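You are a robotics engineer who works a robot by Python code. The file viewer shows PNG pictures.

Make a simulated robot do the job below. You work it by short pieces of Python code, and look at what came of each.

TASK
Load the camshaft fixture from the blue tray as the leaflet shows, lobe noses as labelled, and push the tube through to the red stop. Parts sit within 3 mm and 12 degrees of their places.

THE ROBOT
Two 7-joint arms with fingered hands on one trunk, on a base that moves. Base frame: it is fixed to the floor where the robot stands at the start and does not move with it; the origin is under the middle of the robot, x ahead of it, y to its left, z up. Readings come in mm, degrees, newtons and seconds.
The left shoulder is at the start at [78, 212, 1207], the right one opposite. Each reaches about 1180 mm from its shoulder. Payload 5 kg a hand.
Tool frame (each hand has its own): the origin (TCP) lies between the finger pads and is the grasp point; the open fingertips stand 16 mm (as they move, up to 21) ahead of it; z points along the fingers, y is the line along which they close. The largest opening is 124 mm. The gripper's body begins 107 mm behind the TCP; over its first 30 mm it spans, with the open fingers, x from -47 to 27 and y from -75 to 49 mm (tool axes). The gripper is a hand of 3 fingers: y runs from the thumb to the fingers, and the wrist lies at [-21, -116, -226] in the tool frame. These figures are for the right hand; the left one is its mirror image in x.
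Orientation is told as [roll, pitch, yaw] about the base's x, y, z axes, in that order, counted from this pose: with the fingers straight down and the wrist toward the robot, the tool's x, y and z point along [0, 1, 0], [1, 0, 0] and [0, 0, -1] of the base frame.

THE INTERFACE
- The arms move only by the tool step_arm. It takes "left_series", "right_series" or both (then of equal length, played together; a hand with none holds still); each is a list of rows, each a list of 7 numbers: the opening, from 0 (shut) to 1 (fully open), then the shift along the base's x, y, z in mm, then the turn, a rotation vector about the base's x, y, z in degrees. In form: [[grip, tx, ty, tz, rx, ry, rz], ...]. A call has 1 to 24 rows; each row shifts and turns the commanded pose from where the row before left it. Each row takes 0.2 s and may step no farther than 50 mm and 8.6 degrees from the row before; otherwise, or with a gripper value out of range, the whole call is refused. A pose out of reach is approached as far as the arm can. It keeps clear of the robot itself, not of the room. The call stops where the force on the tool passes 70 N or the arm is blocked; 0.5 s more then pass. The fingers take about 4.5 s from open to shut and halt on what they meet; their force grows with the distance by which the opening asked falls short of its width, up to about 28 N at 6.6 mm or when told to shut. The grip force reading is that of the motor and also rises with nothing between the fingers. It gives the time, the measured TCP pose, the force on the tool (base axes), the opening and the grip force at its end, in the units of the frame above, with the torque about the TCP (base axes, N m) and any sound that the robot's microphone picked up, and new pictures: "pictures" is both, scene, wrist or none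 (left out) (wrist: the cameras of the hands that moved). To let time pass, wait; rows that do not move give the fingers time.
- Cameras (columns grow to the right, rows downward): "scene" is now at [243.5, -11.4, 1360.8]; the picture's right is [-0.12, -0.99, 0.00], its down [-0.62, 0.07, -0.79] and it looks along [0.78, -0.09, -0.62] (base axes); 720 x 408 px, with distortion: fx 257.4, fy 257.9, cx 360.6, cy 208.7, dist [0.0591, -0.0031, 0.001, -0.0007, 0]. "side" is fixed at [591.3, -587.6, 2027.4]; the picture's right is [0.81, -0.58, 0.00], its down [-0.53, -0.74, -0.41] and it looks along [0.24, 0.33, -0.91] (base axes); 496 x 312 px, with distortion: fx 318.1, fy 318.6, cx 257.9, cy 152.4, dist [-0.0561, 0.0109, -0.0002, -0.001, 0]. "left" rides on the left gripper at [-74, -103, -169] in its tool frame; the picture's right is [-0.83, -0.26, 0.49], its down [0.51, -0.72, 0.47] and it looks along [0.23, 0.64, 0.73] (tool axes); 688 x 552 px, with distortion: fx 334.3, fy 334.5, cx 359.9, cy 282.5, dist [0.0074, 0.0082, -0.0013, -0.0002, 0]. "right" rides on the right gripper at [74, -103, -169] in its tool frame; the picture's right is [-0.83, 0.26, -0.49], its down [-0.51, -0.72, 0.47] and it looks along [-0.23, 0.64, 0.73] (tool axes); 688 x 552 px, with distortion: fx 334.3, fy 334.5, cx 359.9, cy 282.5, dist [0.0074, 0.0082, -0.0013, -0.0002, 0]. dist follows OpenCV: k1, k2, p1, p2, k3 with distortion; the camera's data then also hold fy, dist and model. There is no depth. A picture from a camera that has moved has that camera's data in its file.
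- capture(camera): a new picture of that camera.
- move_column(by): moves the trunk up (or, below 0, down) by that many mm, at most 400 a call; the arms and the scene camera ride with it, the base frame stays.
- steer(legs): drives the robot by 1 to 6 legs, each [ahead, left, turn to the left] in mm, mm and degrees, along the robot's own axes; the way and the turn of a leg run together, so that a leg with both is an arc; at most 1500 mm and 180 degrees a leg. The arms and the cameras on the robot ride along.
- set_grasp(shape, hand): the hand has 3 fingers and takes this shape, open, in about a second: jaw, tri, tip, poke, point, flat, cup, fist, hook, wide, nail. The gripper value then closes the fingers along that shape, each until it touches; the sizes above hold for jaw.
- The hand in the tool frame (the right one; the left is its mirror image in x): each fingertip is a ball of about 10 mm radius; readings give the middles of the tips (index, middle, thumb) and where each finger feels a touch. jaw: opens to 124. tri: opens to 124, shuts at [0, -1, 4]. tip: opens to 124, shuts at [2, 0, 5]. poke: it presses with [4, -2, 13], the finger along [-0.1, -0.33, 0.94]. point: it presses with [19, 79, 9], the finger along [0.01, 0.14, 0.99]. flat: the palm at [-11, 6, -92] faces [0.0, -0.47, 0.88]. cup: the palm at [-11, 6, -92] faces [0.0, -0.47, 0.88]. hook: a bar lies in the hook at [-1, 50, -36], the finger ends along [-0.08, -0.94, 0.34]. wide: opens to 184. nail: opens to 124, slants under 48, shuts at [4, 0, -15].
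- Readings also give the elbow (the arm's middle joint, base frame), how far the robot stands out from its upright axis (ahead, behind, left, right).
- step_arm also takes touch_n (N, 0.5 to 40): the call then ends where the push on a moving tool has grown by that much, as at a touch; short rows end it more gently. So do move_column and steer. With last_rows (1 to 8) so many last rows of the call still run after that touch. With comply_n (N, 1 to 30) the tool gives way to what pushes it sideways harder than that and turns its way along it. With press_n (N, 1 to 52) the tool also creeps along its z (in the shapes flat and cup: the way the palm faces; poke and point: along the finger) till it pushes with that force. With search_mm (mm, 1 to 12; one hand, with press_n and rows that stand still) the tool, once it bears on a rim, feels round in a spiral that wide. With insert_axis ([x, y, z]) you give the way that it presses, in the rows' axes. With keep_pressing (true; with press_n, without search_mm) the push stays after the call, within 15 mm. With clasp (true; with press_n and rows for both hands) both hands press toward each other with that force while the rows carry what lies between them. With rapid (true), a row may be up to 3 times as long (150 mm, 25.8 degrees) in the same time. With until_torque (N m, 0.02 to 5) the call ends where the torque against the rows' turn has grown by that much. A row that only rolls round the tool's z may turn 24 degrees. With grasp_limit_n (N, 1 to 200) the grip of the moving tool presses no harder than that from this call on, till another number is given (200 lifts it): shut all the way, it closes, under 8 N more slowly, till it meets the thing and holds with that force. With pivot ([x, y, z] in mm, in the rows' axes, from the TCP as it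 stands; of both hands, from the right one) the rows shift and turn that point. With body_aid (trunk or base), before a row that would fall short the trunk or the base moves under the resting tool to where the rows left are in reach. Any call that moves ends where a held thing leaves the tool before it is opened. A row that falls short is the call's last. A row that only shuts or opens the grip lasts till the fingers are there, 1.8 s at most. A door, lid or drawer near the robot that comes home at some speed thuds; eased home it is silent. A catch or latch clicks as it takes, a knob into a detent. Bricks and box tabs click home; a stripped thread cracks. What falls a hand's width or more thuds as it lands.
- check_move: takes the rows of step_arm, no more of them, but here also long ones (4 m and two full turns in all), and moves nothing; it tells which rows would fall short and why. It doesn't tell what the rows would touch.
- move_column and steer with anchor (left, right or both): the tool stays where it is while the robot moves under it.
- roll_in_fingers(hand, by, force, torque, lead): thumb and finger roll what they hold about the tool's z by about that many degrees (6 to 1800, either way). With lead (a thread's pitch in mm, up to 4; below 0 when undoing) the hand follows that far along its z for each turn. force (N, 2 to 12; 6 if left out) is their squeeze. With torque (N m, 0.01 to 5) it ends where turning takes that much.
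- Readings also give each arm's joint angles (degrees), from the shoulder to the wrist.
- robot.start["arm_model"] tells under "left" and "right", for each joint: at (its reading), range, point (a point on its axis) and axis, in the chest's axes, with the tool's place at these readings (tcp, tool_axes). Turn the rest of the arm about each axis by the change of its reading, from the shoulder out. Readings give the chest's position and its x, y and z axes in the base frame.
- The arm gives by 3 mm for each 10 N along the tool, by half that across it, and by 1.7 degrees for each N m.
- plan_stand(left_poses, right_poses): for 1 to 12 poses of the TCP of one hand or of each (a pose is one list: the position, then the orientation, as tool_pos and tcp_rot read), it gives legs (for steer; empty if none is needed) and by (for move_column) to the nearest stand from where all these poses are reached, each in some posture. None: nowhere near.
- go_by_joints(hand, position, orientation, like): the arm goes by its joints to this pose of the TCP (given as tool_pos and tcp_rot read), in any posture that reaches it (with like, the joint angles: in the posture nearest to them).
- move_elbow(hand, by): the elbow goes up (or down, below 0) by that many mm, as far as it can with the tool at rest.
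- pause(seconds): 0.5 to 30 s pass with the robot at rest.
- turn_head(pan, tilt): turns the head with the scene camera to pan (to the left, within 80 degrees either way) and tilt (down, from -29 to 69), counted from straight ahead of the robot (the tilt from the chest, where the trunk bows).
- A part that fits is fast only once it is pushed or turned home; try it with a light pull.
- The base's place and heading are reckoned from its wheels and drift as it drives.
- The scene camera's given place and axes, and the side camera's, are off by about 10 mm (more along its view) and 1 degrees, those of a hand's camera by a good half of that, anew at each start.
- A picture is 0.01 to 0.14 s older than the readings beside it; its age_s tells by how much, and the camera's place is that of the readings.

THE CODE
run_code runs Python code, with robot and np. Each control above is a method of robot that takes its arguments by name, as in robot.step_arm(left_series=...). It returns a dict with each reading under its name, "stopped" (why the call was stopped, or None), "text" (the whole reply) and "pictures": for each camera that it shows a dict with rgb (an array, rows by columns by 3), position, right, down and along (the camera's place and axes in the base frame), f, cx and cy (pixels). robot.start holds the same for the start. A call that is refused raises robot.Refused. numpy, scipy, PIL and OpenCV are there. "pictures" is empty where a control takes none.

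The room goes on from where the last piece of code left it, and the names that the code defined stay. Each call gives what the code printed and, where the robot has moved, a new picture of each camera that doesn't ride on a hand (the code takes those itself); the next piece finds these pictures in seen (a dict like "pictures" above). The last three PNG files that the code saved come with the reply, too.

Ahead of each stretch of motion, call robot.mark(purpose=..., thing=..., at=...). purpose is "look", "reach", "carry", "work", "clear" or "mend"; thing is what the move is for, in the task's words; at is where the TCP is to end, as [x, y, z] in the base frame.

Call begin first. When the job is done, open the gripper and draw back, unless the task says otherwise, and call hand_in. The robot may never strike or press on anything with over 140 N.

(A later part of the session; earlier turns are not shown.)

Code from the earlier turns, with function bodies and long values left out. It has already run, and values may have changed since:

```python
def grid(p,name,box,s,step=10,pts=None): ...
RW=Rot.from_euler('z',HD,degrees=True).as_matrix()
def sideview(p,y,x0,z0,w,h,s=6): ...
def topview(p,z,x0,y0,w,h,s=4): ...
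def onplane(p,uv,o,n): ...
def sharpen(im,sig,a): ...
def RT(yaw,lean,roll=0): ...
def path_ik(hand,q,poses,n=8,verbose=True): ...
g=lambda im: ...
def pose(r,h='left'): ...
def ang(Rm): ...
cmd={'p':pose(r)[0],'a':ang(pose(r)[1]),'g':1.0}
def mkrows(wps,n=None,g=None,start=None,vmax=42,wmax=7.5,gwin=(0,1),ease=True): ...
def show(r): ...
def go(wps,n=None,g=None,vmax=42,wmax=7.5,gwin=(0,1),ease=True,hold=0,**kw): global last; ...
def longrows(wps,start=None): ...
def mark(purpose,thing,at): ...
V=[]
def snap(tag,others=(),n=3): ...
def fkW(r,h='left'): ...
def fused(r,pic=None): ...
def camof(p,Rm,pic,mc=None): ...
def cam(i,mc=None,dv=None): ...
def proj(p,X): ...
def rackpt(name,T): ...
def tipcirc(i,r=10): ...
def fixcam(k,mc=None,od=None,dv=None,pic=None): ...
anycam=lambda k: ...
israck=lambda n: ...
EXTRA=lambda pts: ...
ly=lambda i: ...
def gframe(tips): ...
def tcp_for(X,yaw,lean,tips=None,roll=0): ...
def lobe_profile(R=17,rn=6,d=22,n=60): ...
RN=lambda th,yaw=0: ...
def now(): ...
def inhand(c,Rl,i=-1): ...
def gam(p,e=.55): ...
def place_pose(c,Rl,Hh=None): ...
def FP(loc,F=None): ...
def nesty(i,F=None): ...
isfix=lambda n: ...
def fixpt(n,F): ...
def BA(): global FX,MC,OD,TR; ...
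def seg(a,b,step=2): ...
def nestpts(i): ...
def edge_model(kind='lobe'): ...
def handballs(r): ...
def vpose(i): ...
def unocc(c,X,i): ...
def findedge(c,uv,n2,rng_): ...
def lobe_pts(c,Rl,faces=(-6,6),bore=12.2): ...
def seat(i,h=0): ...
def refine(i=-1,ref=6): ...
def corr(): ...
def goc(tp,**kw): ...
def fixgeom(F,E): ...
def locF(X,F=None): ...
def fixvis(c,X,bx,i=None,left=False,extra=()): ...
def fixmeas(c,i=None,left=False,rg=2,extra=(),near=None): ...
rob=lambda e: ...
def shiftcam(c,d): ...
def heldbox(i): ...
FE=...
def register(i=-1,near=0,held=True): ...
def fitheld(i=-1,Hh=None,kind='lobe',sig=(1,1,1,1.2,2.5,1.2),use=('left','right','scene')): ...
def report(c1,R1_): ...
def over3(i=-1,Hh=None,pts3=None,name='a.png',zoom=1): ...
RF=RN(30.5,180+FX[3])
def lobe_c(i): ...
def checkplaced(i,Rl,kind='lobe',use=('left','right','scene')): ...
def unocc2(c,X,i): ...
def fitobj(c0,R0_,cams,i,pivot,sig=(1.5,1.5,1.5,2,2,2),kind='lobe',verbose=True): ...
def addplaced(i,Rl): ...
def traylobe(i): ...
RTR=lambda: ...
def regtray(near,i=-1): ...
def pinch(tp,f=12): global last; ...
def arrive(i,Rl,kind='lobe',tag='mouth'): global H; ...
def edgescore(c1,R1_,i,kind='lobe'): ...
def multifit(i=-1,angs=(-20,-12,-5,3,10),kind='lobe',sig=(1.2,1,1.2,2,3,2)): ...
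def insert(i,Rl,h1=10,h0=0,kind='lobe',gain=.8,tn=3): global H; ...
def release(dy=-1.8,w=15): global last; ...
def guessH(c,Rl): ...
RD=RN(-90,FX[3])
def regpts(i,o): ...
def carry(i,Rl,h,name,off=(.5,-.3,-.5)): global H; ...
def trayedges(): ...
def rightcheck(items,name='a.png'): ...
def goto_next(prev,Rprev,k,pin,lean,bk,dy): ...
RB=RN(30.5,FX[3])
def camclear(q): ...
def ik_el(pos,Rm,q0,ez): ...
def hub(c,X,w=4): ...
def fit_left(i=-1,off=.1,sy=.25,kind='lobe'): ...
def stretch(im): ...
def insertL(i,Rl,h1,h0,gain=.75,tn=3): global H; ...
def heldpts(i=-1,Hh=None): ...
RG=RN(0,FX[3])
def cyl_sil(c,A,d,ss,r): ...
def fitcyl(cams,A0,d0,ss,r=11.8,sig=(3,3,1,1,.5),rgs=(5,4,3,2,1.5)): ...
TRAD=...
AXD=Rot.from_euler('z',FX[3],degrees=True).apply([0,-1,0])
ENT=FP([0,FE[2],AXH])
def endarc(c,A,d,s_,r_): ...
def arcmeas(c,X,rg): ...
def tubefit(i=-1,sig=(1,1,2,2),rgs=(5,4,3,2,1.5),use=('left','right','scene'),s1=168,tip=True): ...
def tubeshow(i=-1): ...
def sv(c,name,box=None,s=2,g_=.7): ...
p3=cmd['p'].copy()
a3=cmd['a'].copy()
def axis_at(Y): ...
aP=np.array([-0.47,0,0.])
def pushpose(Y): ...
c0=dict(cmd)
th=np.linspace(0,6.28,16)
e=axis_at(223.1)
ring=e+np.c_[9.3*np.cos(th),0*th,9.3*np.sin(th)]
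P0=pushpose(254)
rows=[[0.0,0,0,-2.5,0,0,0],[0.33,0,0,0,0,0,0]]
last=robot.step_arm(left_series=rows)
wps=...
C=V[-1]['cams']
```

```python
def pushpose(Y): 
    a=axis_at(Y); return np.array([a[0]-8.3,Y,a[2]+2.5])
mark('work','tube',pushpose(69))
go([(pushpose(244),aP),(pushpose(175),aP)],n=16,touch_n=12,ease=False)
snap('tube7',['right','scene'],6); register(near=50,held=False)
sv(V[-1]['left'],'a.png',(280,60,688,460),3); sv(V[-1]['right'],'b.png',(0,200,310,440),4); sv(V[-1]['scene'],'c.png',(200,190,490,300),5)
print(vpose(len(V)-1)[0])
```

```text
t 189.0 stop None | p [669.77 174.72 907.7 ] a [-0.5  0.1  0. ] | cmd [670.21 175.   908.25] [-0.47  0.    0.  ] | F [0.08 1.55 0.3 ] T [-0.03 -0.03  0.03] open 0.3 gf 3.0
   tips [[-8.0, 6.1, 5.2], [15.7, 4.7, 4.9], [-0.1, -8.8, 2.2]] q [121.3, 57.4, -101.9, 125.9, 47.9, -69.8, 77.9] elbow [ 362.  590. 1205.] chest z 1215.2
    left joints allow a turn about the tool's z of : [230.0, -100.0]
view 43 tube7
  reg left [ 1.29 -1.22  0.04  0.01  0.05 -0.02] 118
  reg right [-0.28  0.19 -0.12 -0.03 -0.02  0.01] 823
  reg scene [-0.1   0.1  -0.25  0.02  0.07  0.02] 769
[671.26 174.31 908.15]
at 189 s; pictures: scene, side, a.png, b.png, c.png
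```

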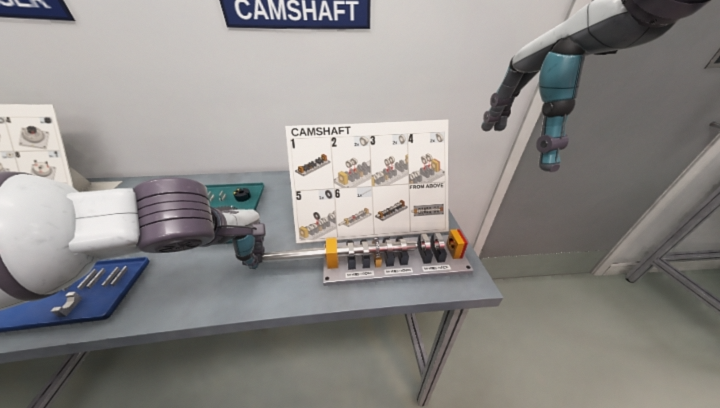

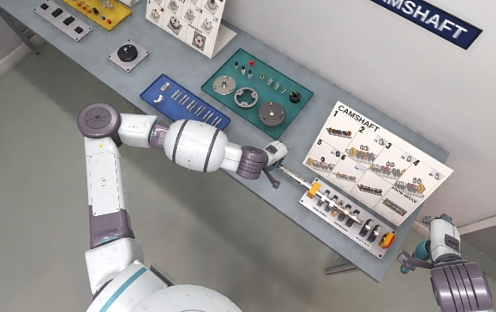

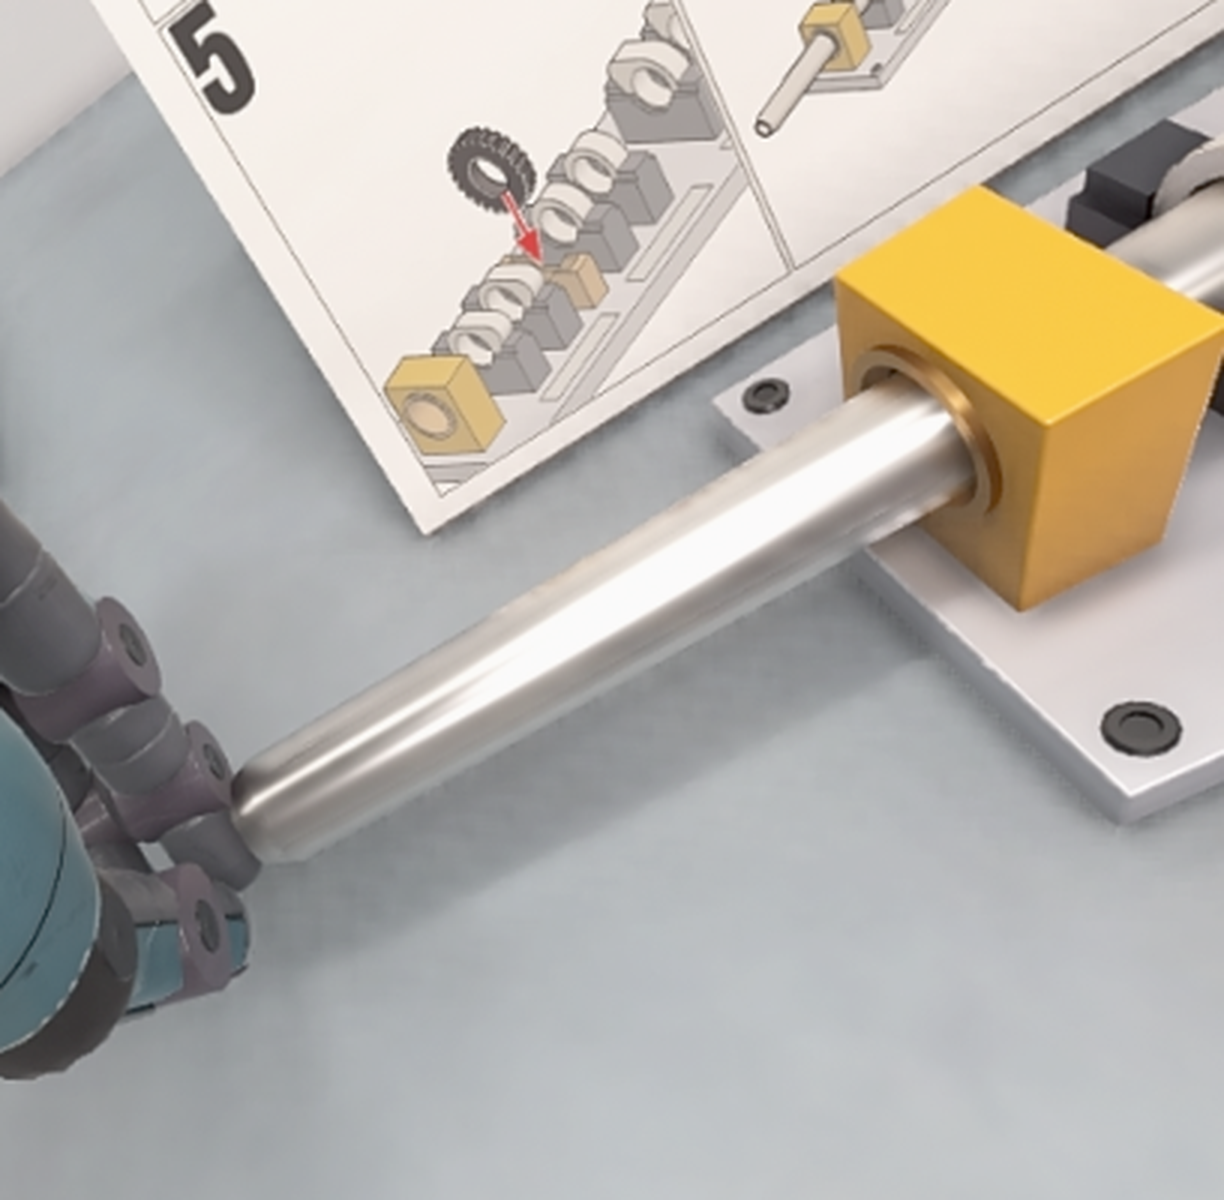

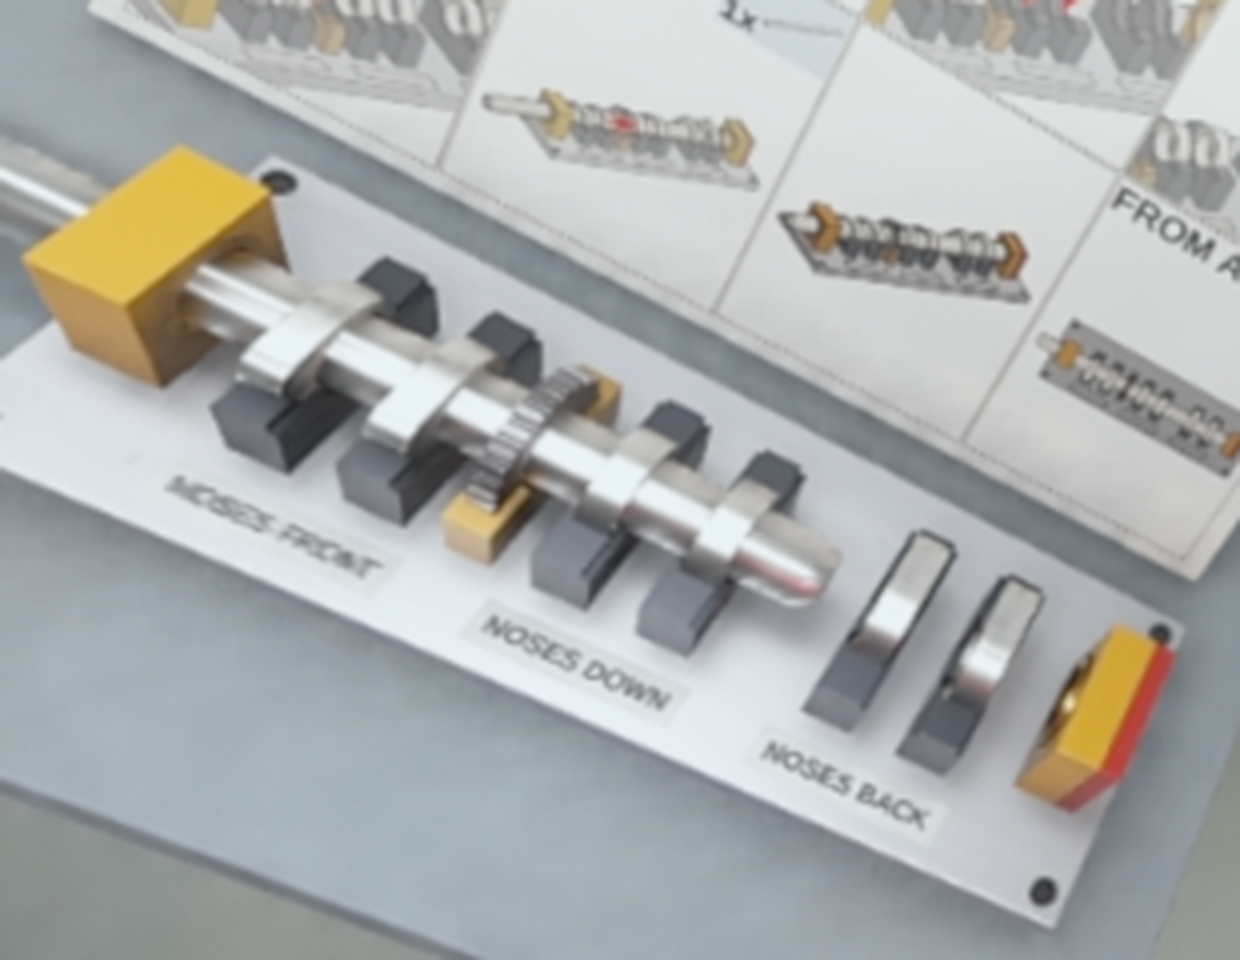

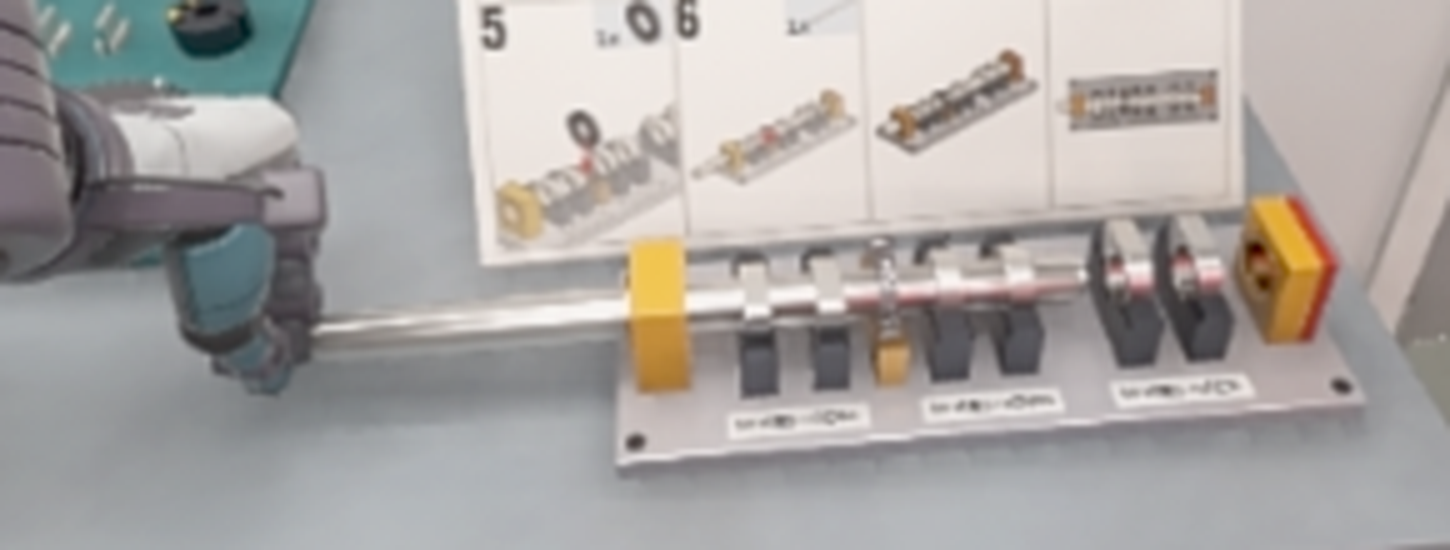

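```python
go([(pushpose(78),aP)],n=20,touch_n=7,ease=False)
if not last['stopped']:
    go([(pushpose(56),aP)],n=12,touch_n=6,ease=False)
snap('tube8',['right','scene'],6); register(near=50,held=False)
C=V[-1]['cams']; e=axis_at(52); ring=e+np.c_[9.3*np.cos(th),0*th,9.3*np.sin(th)]
grid(gam(C['left'],.7),'a.png',(290,220,510,420),5.5,20,pts=proj(C['left'],np.vstack([ring,cyl_sil(C['left'],axis_at(44),AXD,np.arange(0,28,4.),TRAD)])))
sv(V[-1]['right'],'b.png',(0,200,310,440),4); sv(V[-1]['scene'],'c.png',(200,190,490,300),5)
print(vpose(len(V)-1)[0])
```

```text
t 193.4 stop None | p [669.29  78.04 906.7 ] a [-0.5  0.1  0. ] | cmd [669.42  78.   908.25] [-0.47  0.    0.  ] | F [ 1.27  2.64 -0.8 ] T [-0.01 -0.03  0.03] open 0.3 gf 3.3
   tips [[-9.9, 6.0, 5.6], [15.7, 4.7, 4.9], [-0.1, -8.8, 2.2]] q [120.4, 45.4, -100.8, 124.4, 47.2, -76.4, 86.3] elbow [ 438.  524. 1205.] chest z 1215.5
    left_touch : [[-12.2, 6.2, -0.9], None, None]
    left joints allow a turn about the tool's z of : [240.0, -90.0]
t 195.7 stop stopped in row 9 (left hand): the force on the tool changed by as much as was asked; the commanded pose now lies on the row's line, as far along as the tool got | p [668.48  68.95 907.4 ] a [-0.4  0.  -0. ] | cmd [668.48  68.95 907.4 ] [-0.47  0.    0.  ] | F [0.98 5.36 0.8 ] T [-0.02 -0.    0.02] open 0.3 gf 3.8
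   tips [[-9.9, 6.0, 5.6], [15.7, 4.7, 4.9], [-0.1, -8.8, 2.2]] q [119.9, 44.2, -100.2, 124.1, 47.1, -77.3, 87.1] elbow [ 446.  512. 1203.] chest z 1215.4
    left_touch : [[-13.3, 8.9, -1.8], None, None]
    left joints allow a turn about the tool's z of : [240.0, -90.0]
    stopped in row 9 (left hand) : the force on the tool changed by as much as was asked; the commanded pose now lies on the row's line, as far along as the tool got
view 44 tube8
  reg left [ 0.8  -0.65 -0.28 -0.03  0.03  0.08] 378
  reg right [-0.25  0.3  -0.04 -0.01 -0.02 -0.  ] 808
  reg scene [-0.09  0.12 -0.22  0.02  0.06  0.02] 761
[669.35  69.05 907.14]
at 196 s; pictures: scene, side, a.png, b.png, c.png
```

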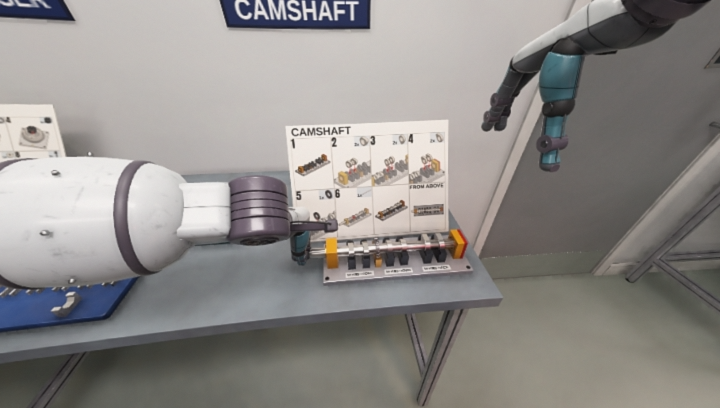

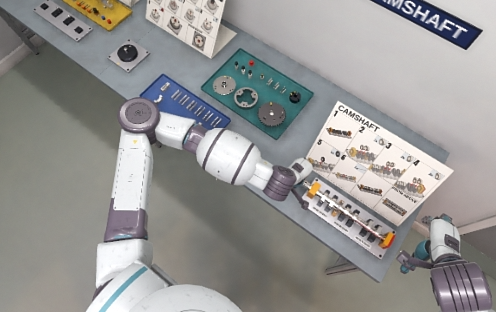

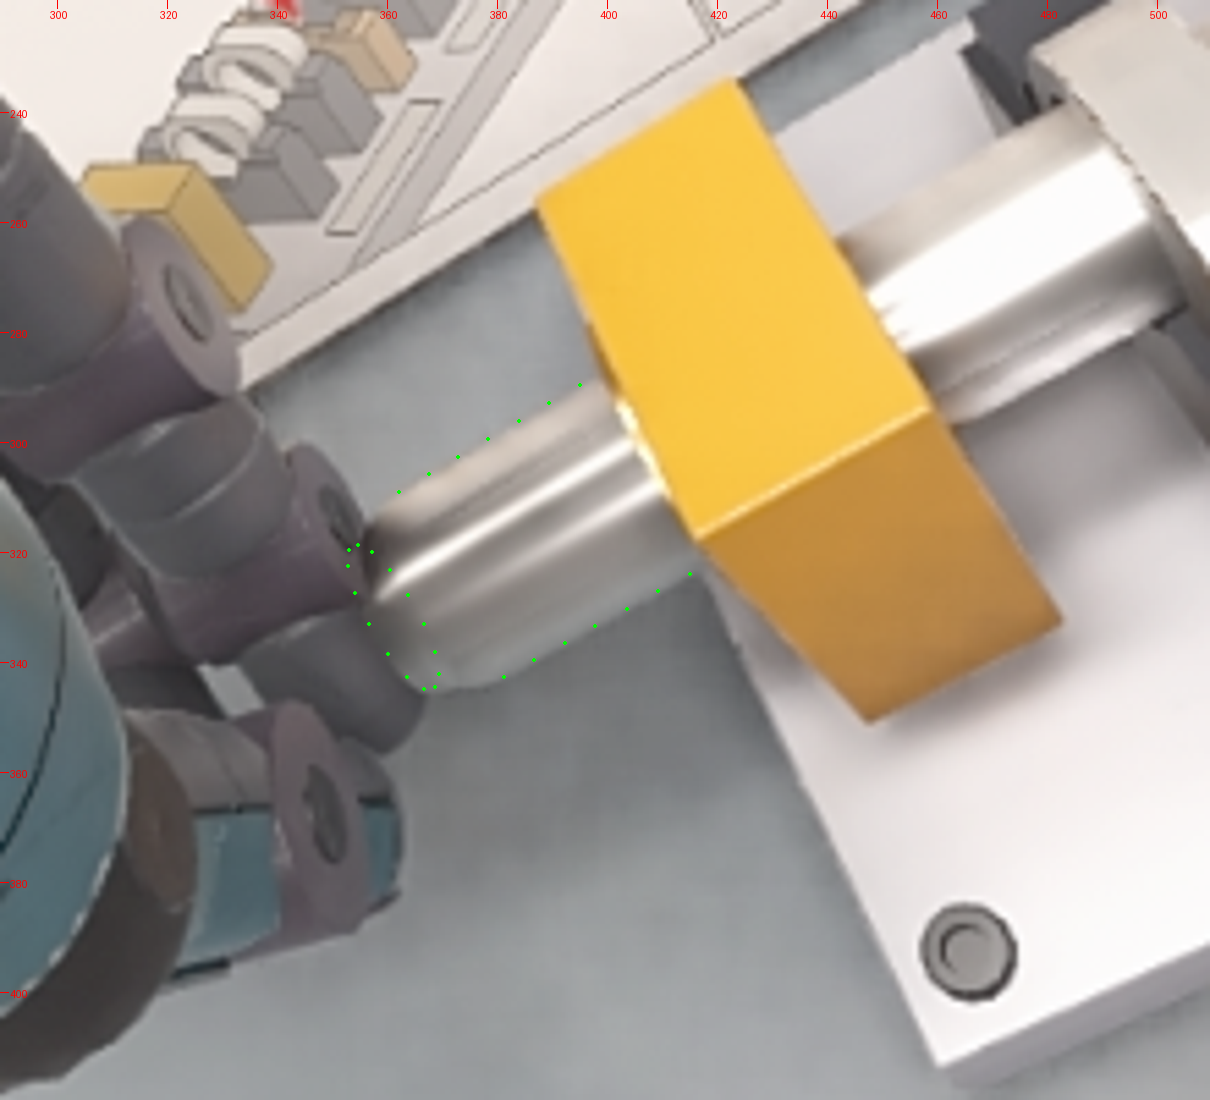

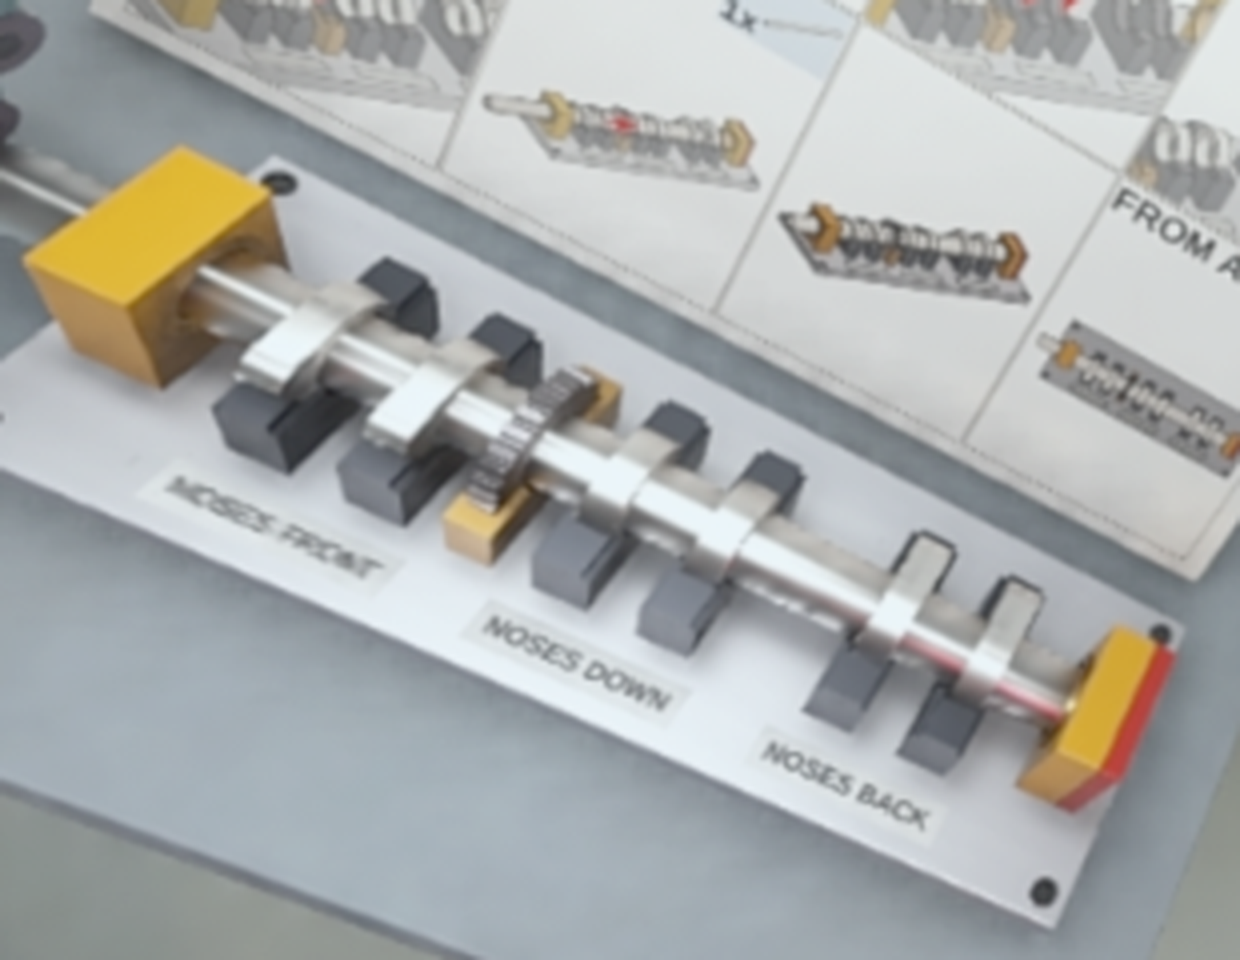

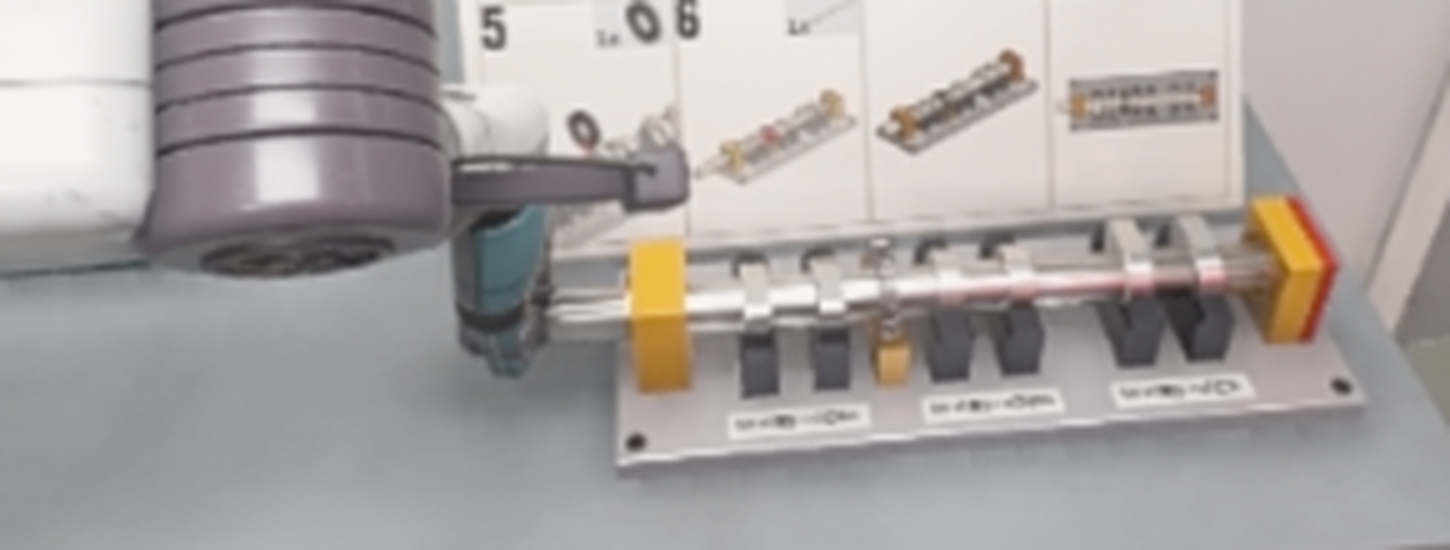

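```python
C=V[-1]['cams']
print(FE)
pts=[]
for Y in (-290.6,-308.3):
    a=axis_at(Y)
    for dx in np.arange(-21,21.1,3): pts.append([a[0]+dx,Y-dx*0.0082,927.3])
    for z in np.arange(874,927,4.): pts.append([a[0]-21,Y+0.17,z])
pts=np.array(pts)
grid(gam(C['right'],.8),'a.png',(225,335,310,420),12,10,pts=proj(C['right'],pts))
grid(gam(C['scene'],.8),'b.png',(430,220,480,265),20,10,pts=proj(C['scene'],pts))
```

```text
[  28.7     4.1    56.6    32.     23.61   53.4  -247.38 -270.85   59.5    66.37 -281.36]
at 196 s; pictures: a.png, b.png
```

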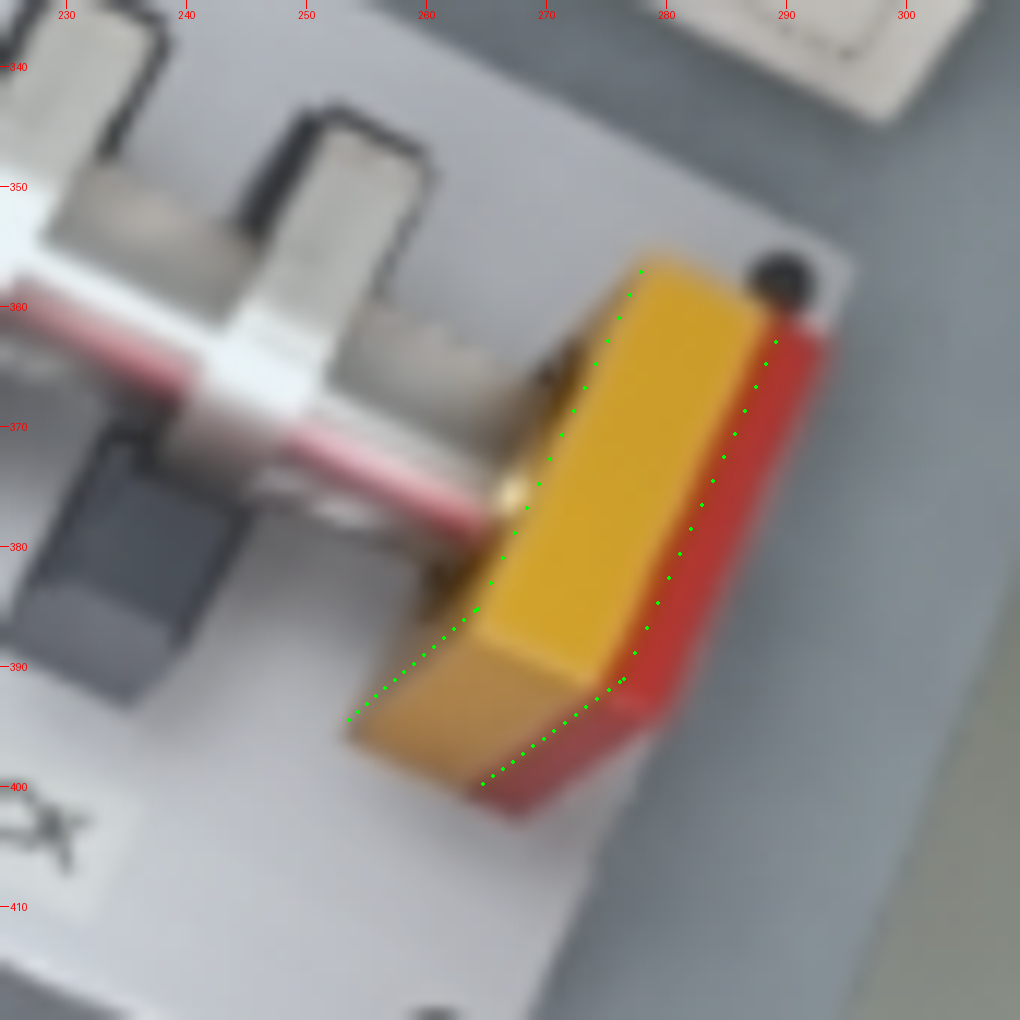

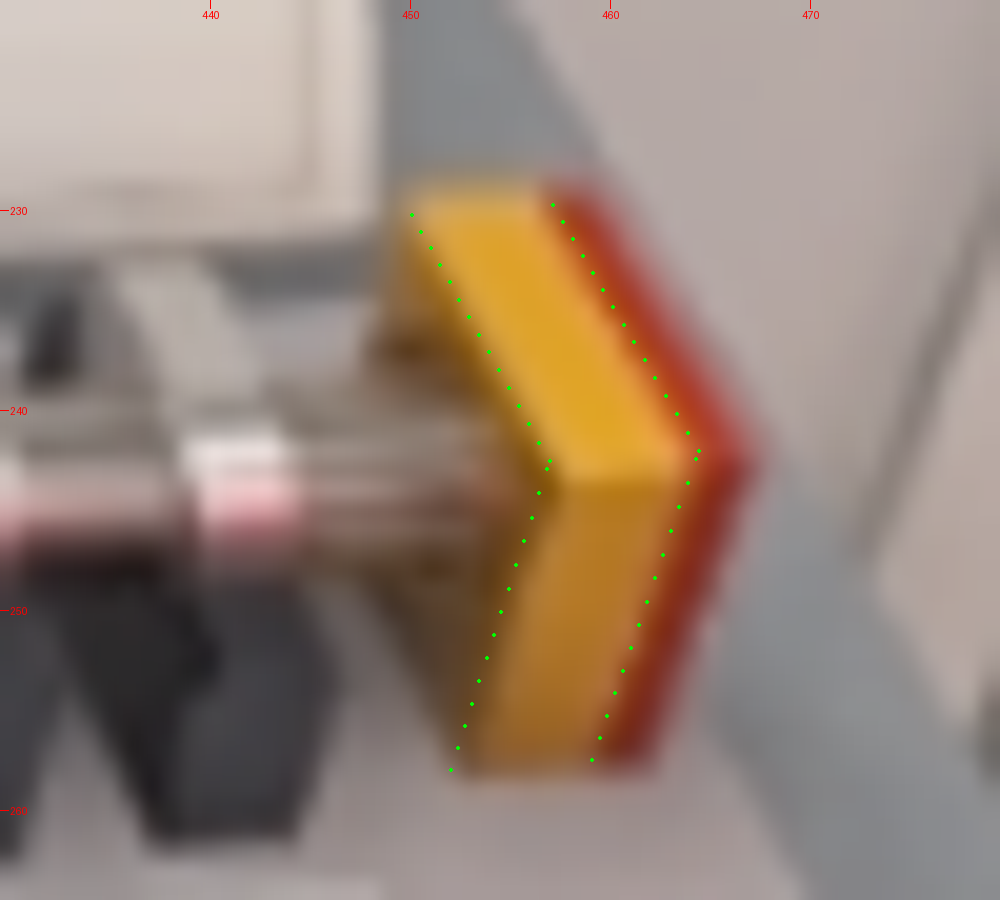

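```python
items=[(1,RF),(2,RF),(3,RD),(4,RD),(5,RB),(6,RB)]
for i,Rl in items:
    print(i,'nest y',round(nesty(i),2)); checkplaced(i,Rl)
print('g',round(nesty('g'),2)); checkplaced('g',RG,'gear')
P=np.vstack([lobe_pts(seat(i),Rl) for i,Rl in items])
grid(gam(C['left'],.8),'a.png',(450,130,688,340),5,20,pts=proj(C['left'],P[:len(P)//2]))
grid(gam(C['right'],.8),'b.png',(40,255,300,405),5.5,20,pts=proj(C['right'],P[::2]))
```

```text
1 nest y -0.0
  fit d [ 0.08 -0.06 -0.1   1.38 -1.72 -0.2 ] sd [0.23 0.16 0.3  0.53 0.95 0.21] n [138, 126, 103] cost 39.8
  in fixture frame: centre [ 0.08 -0.06 -0.1 ] yaw -0.18 roll 1.4 nose 151.2
2 nest y -33.88
  fit d [ 0.13 -0.1   0.44  1.8  -4.08  0.68] sd [0.2  0.16 0.23 0.44 0.54 0.2 ] n [145, 132, 100] cost 42.0
  in fixture frame: centre [  0.13 -33.98   0.44] yaw 0.74 roll 1.81 nose 153.6
3 nest y -90.79
  fit d [ 0.36 -0.64  0.55 -0.61 -0.14  1.89] sd [0.19 0.17 0.22 0.28 5.97 0.35] n [85, 110, 98] cost 36.9
  in fixture frame: centre [  0.36 -91.43   0.55] yaw 1.89 roll -0.61 nose -89.8
4 nest y -124.67
  fit d [ 0.58 -0.86  0.65  0.09  0.03 -1.33] sd [0.22 0.25 0.2  0.57 5.99 0.58] n [37, 80, 106] cost 20.8
  in fixture frame: centre [   0.59 -125.53    0.65] yaw -1.33 roll 0.09 nose -90.0
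5 nest y -181.58
  fit d [-0.29 -0.32  0.68  0.04 -0.22  0.17] sd [1.26 0.41 1.14 1.4  4.73 0.62] n [0, 110, 141] cost 7.2
  in fixture frame: centre [  -0.28 -181.9     0.68] yaw 0.17 roll 0.04 nose 30.7
6 nest y -215.46
  fit d [-0.7  -0.08  0.45 -0.22 -1.98  1.77] sd [1.2  0.45 1.12 1.51 4.52 0.74] n [0, 100, 144] cost 7.4
  in fixture frame: centre [  -0.69 -215.55    0.45] yaw 1.76 roll -0.23 nose 32.5
g -62.36
  fit d [ 0.22  0.11  0.   -0.31  0.07 -0.14] sd [0.17 0.15 0.21 0.27 6.   0.2 ] n [104, 113, 61] cost 34.2
  in fixture frame: centre [  0.22 -62.25   0.  ] yaw -0.14 roll -0.31 nose -0.1
at 196 s; pictures: a.png, b.png
```

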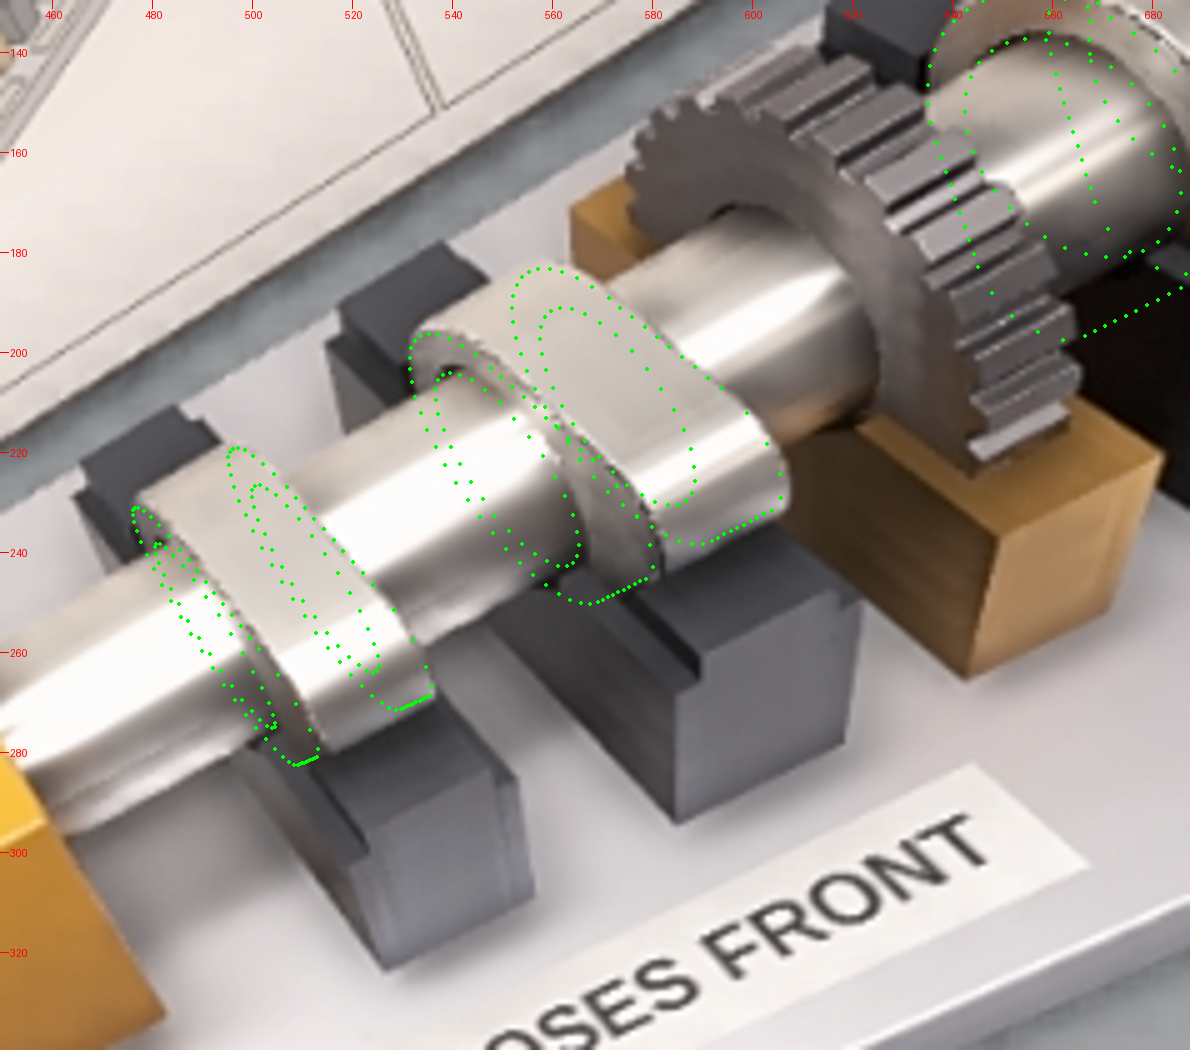

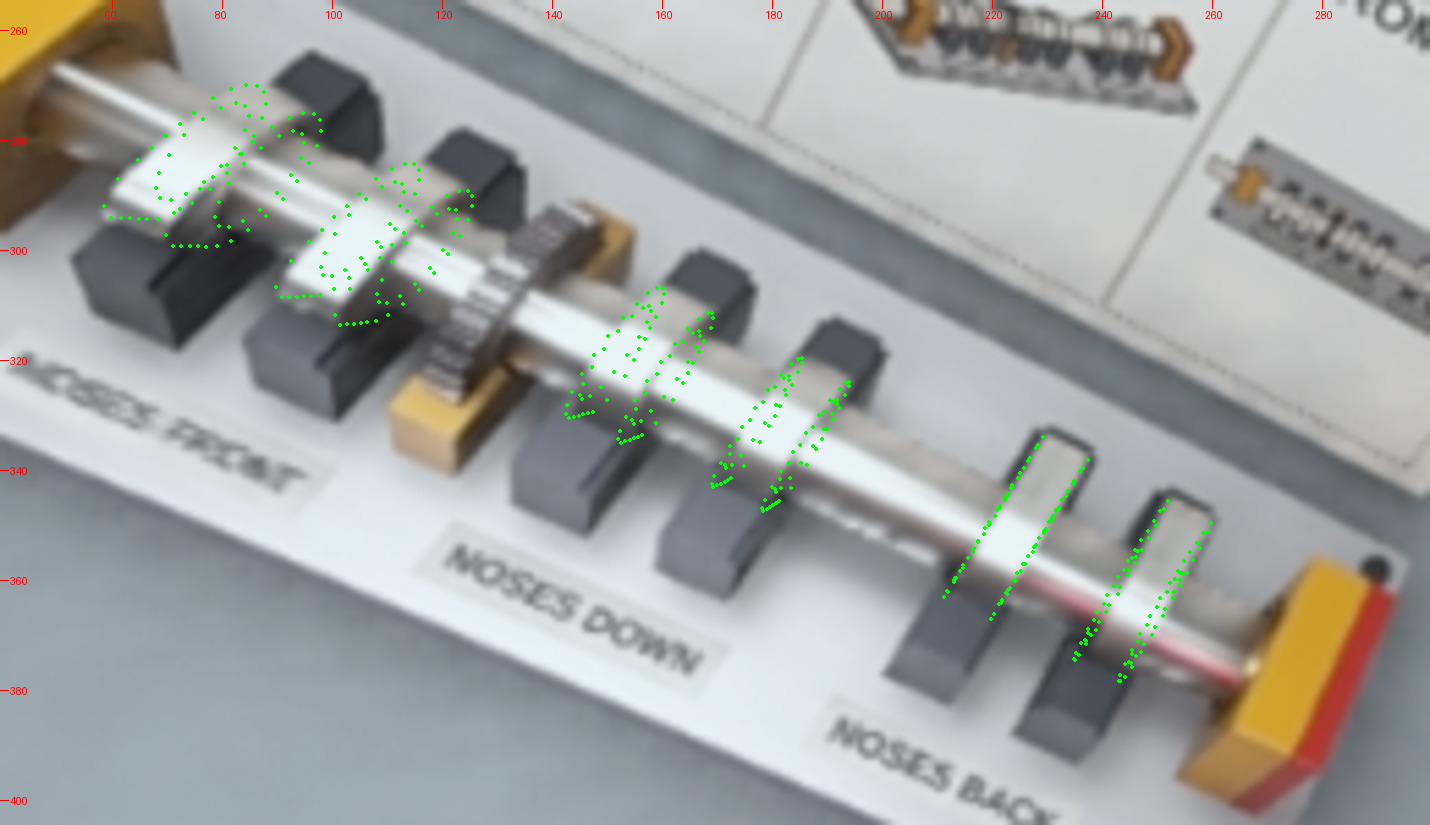

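```python
PE=np.array([590.,175,1080])
wps=[(pushpose(92)+[0,0,1],aP),(np.array([650.,125,960]),aP),(PE,aP)]
print(robot.check_move(left_series=longrows(wps))['text'])
mark('clear','tube',PE)
go(wps,n=12,g=1.0,gwin=(0.15,0.4))
snap('final',['right','scene','side'],6); register(near=0,held=False)
C=V[-1]['cams']
e=axis_at(52); ring=e+np.c_[9.3*np.cos(th),0*th,9.3*np.sin(th)]
uv=proj(C['left'],np.vstack([ring,cyl_sil(C['left'],axis_at(44),AXD,np.arange(0,28,4.),TRAD)])); m=uv.mean(0).astype(int); print(m)
grid(gam(C['left'],.8),'a.png',(m[0]-50,max(0,m[1]-130),min(688,m[0]+190),m[1]+60),5,20,pts=uv)
sv(V[-1]['right'],'b.png',(0,200,310,440),4); sv(V[-1]['scene'],'c.png',(0,100,520,370),2.8)
```

```text
every row is in reach
left fingertips at the last pose, as now bent (base frame): [[840.0, -316.0, 1076.0], [831.0, -293.0, 1077.0], [823.0, -312.0, 1078.0]]
t 198.6 stop None | p [ 591.26  173.88 1080.8 ] a [-0.7  0.  -0. ] | cmd [ 590.  175. 1080.] [-0.47  0.    0.  ] | F [0.34 0.41 0.5 ] T [-0.04  0.02  0.02] open 120.3 gf 0.0
   tips [[-8.2, 68.9, 5.1], [16.3, 70.4, 5.4], [-0.3, -71.7, 2.2]] q [135.5, 62.0, -91.6, 136.3, 68.3, -82.9, 75.2] elbow [ 325.  613. 1275.] chest z 1215.3
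    left joints allow a turn about the tool's z of : [240.0, -100.0]
view 45 final
  reg left [ 0.13 -0.73 -2.25  0.11  0.01 -0.02] 368
  reg right [-0.45  0.22  0.17 -0.03 -0.02 -0.01] 818
  reg scene [-0.12  0.11 -0.41  0.03  0.11  0.03] 743
[506 279]
at 199 s; pictures: scene, side, a.png, b.png, c.png
```

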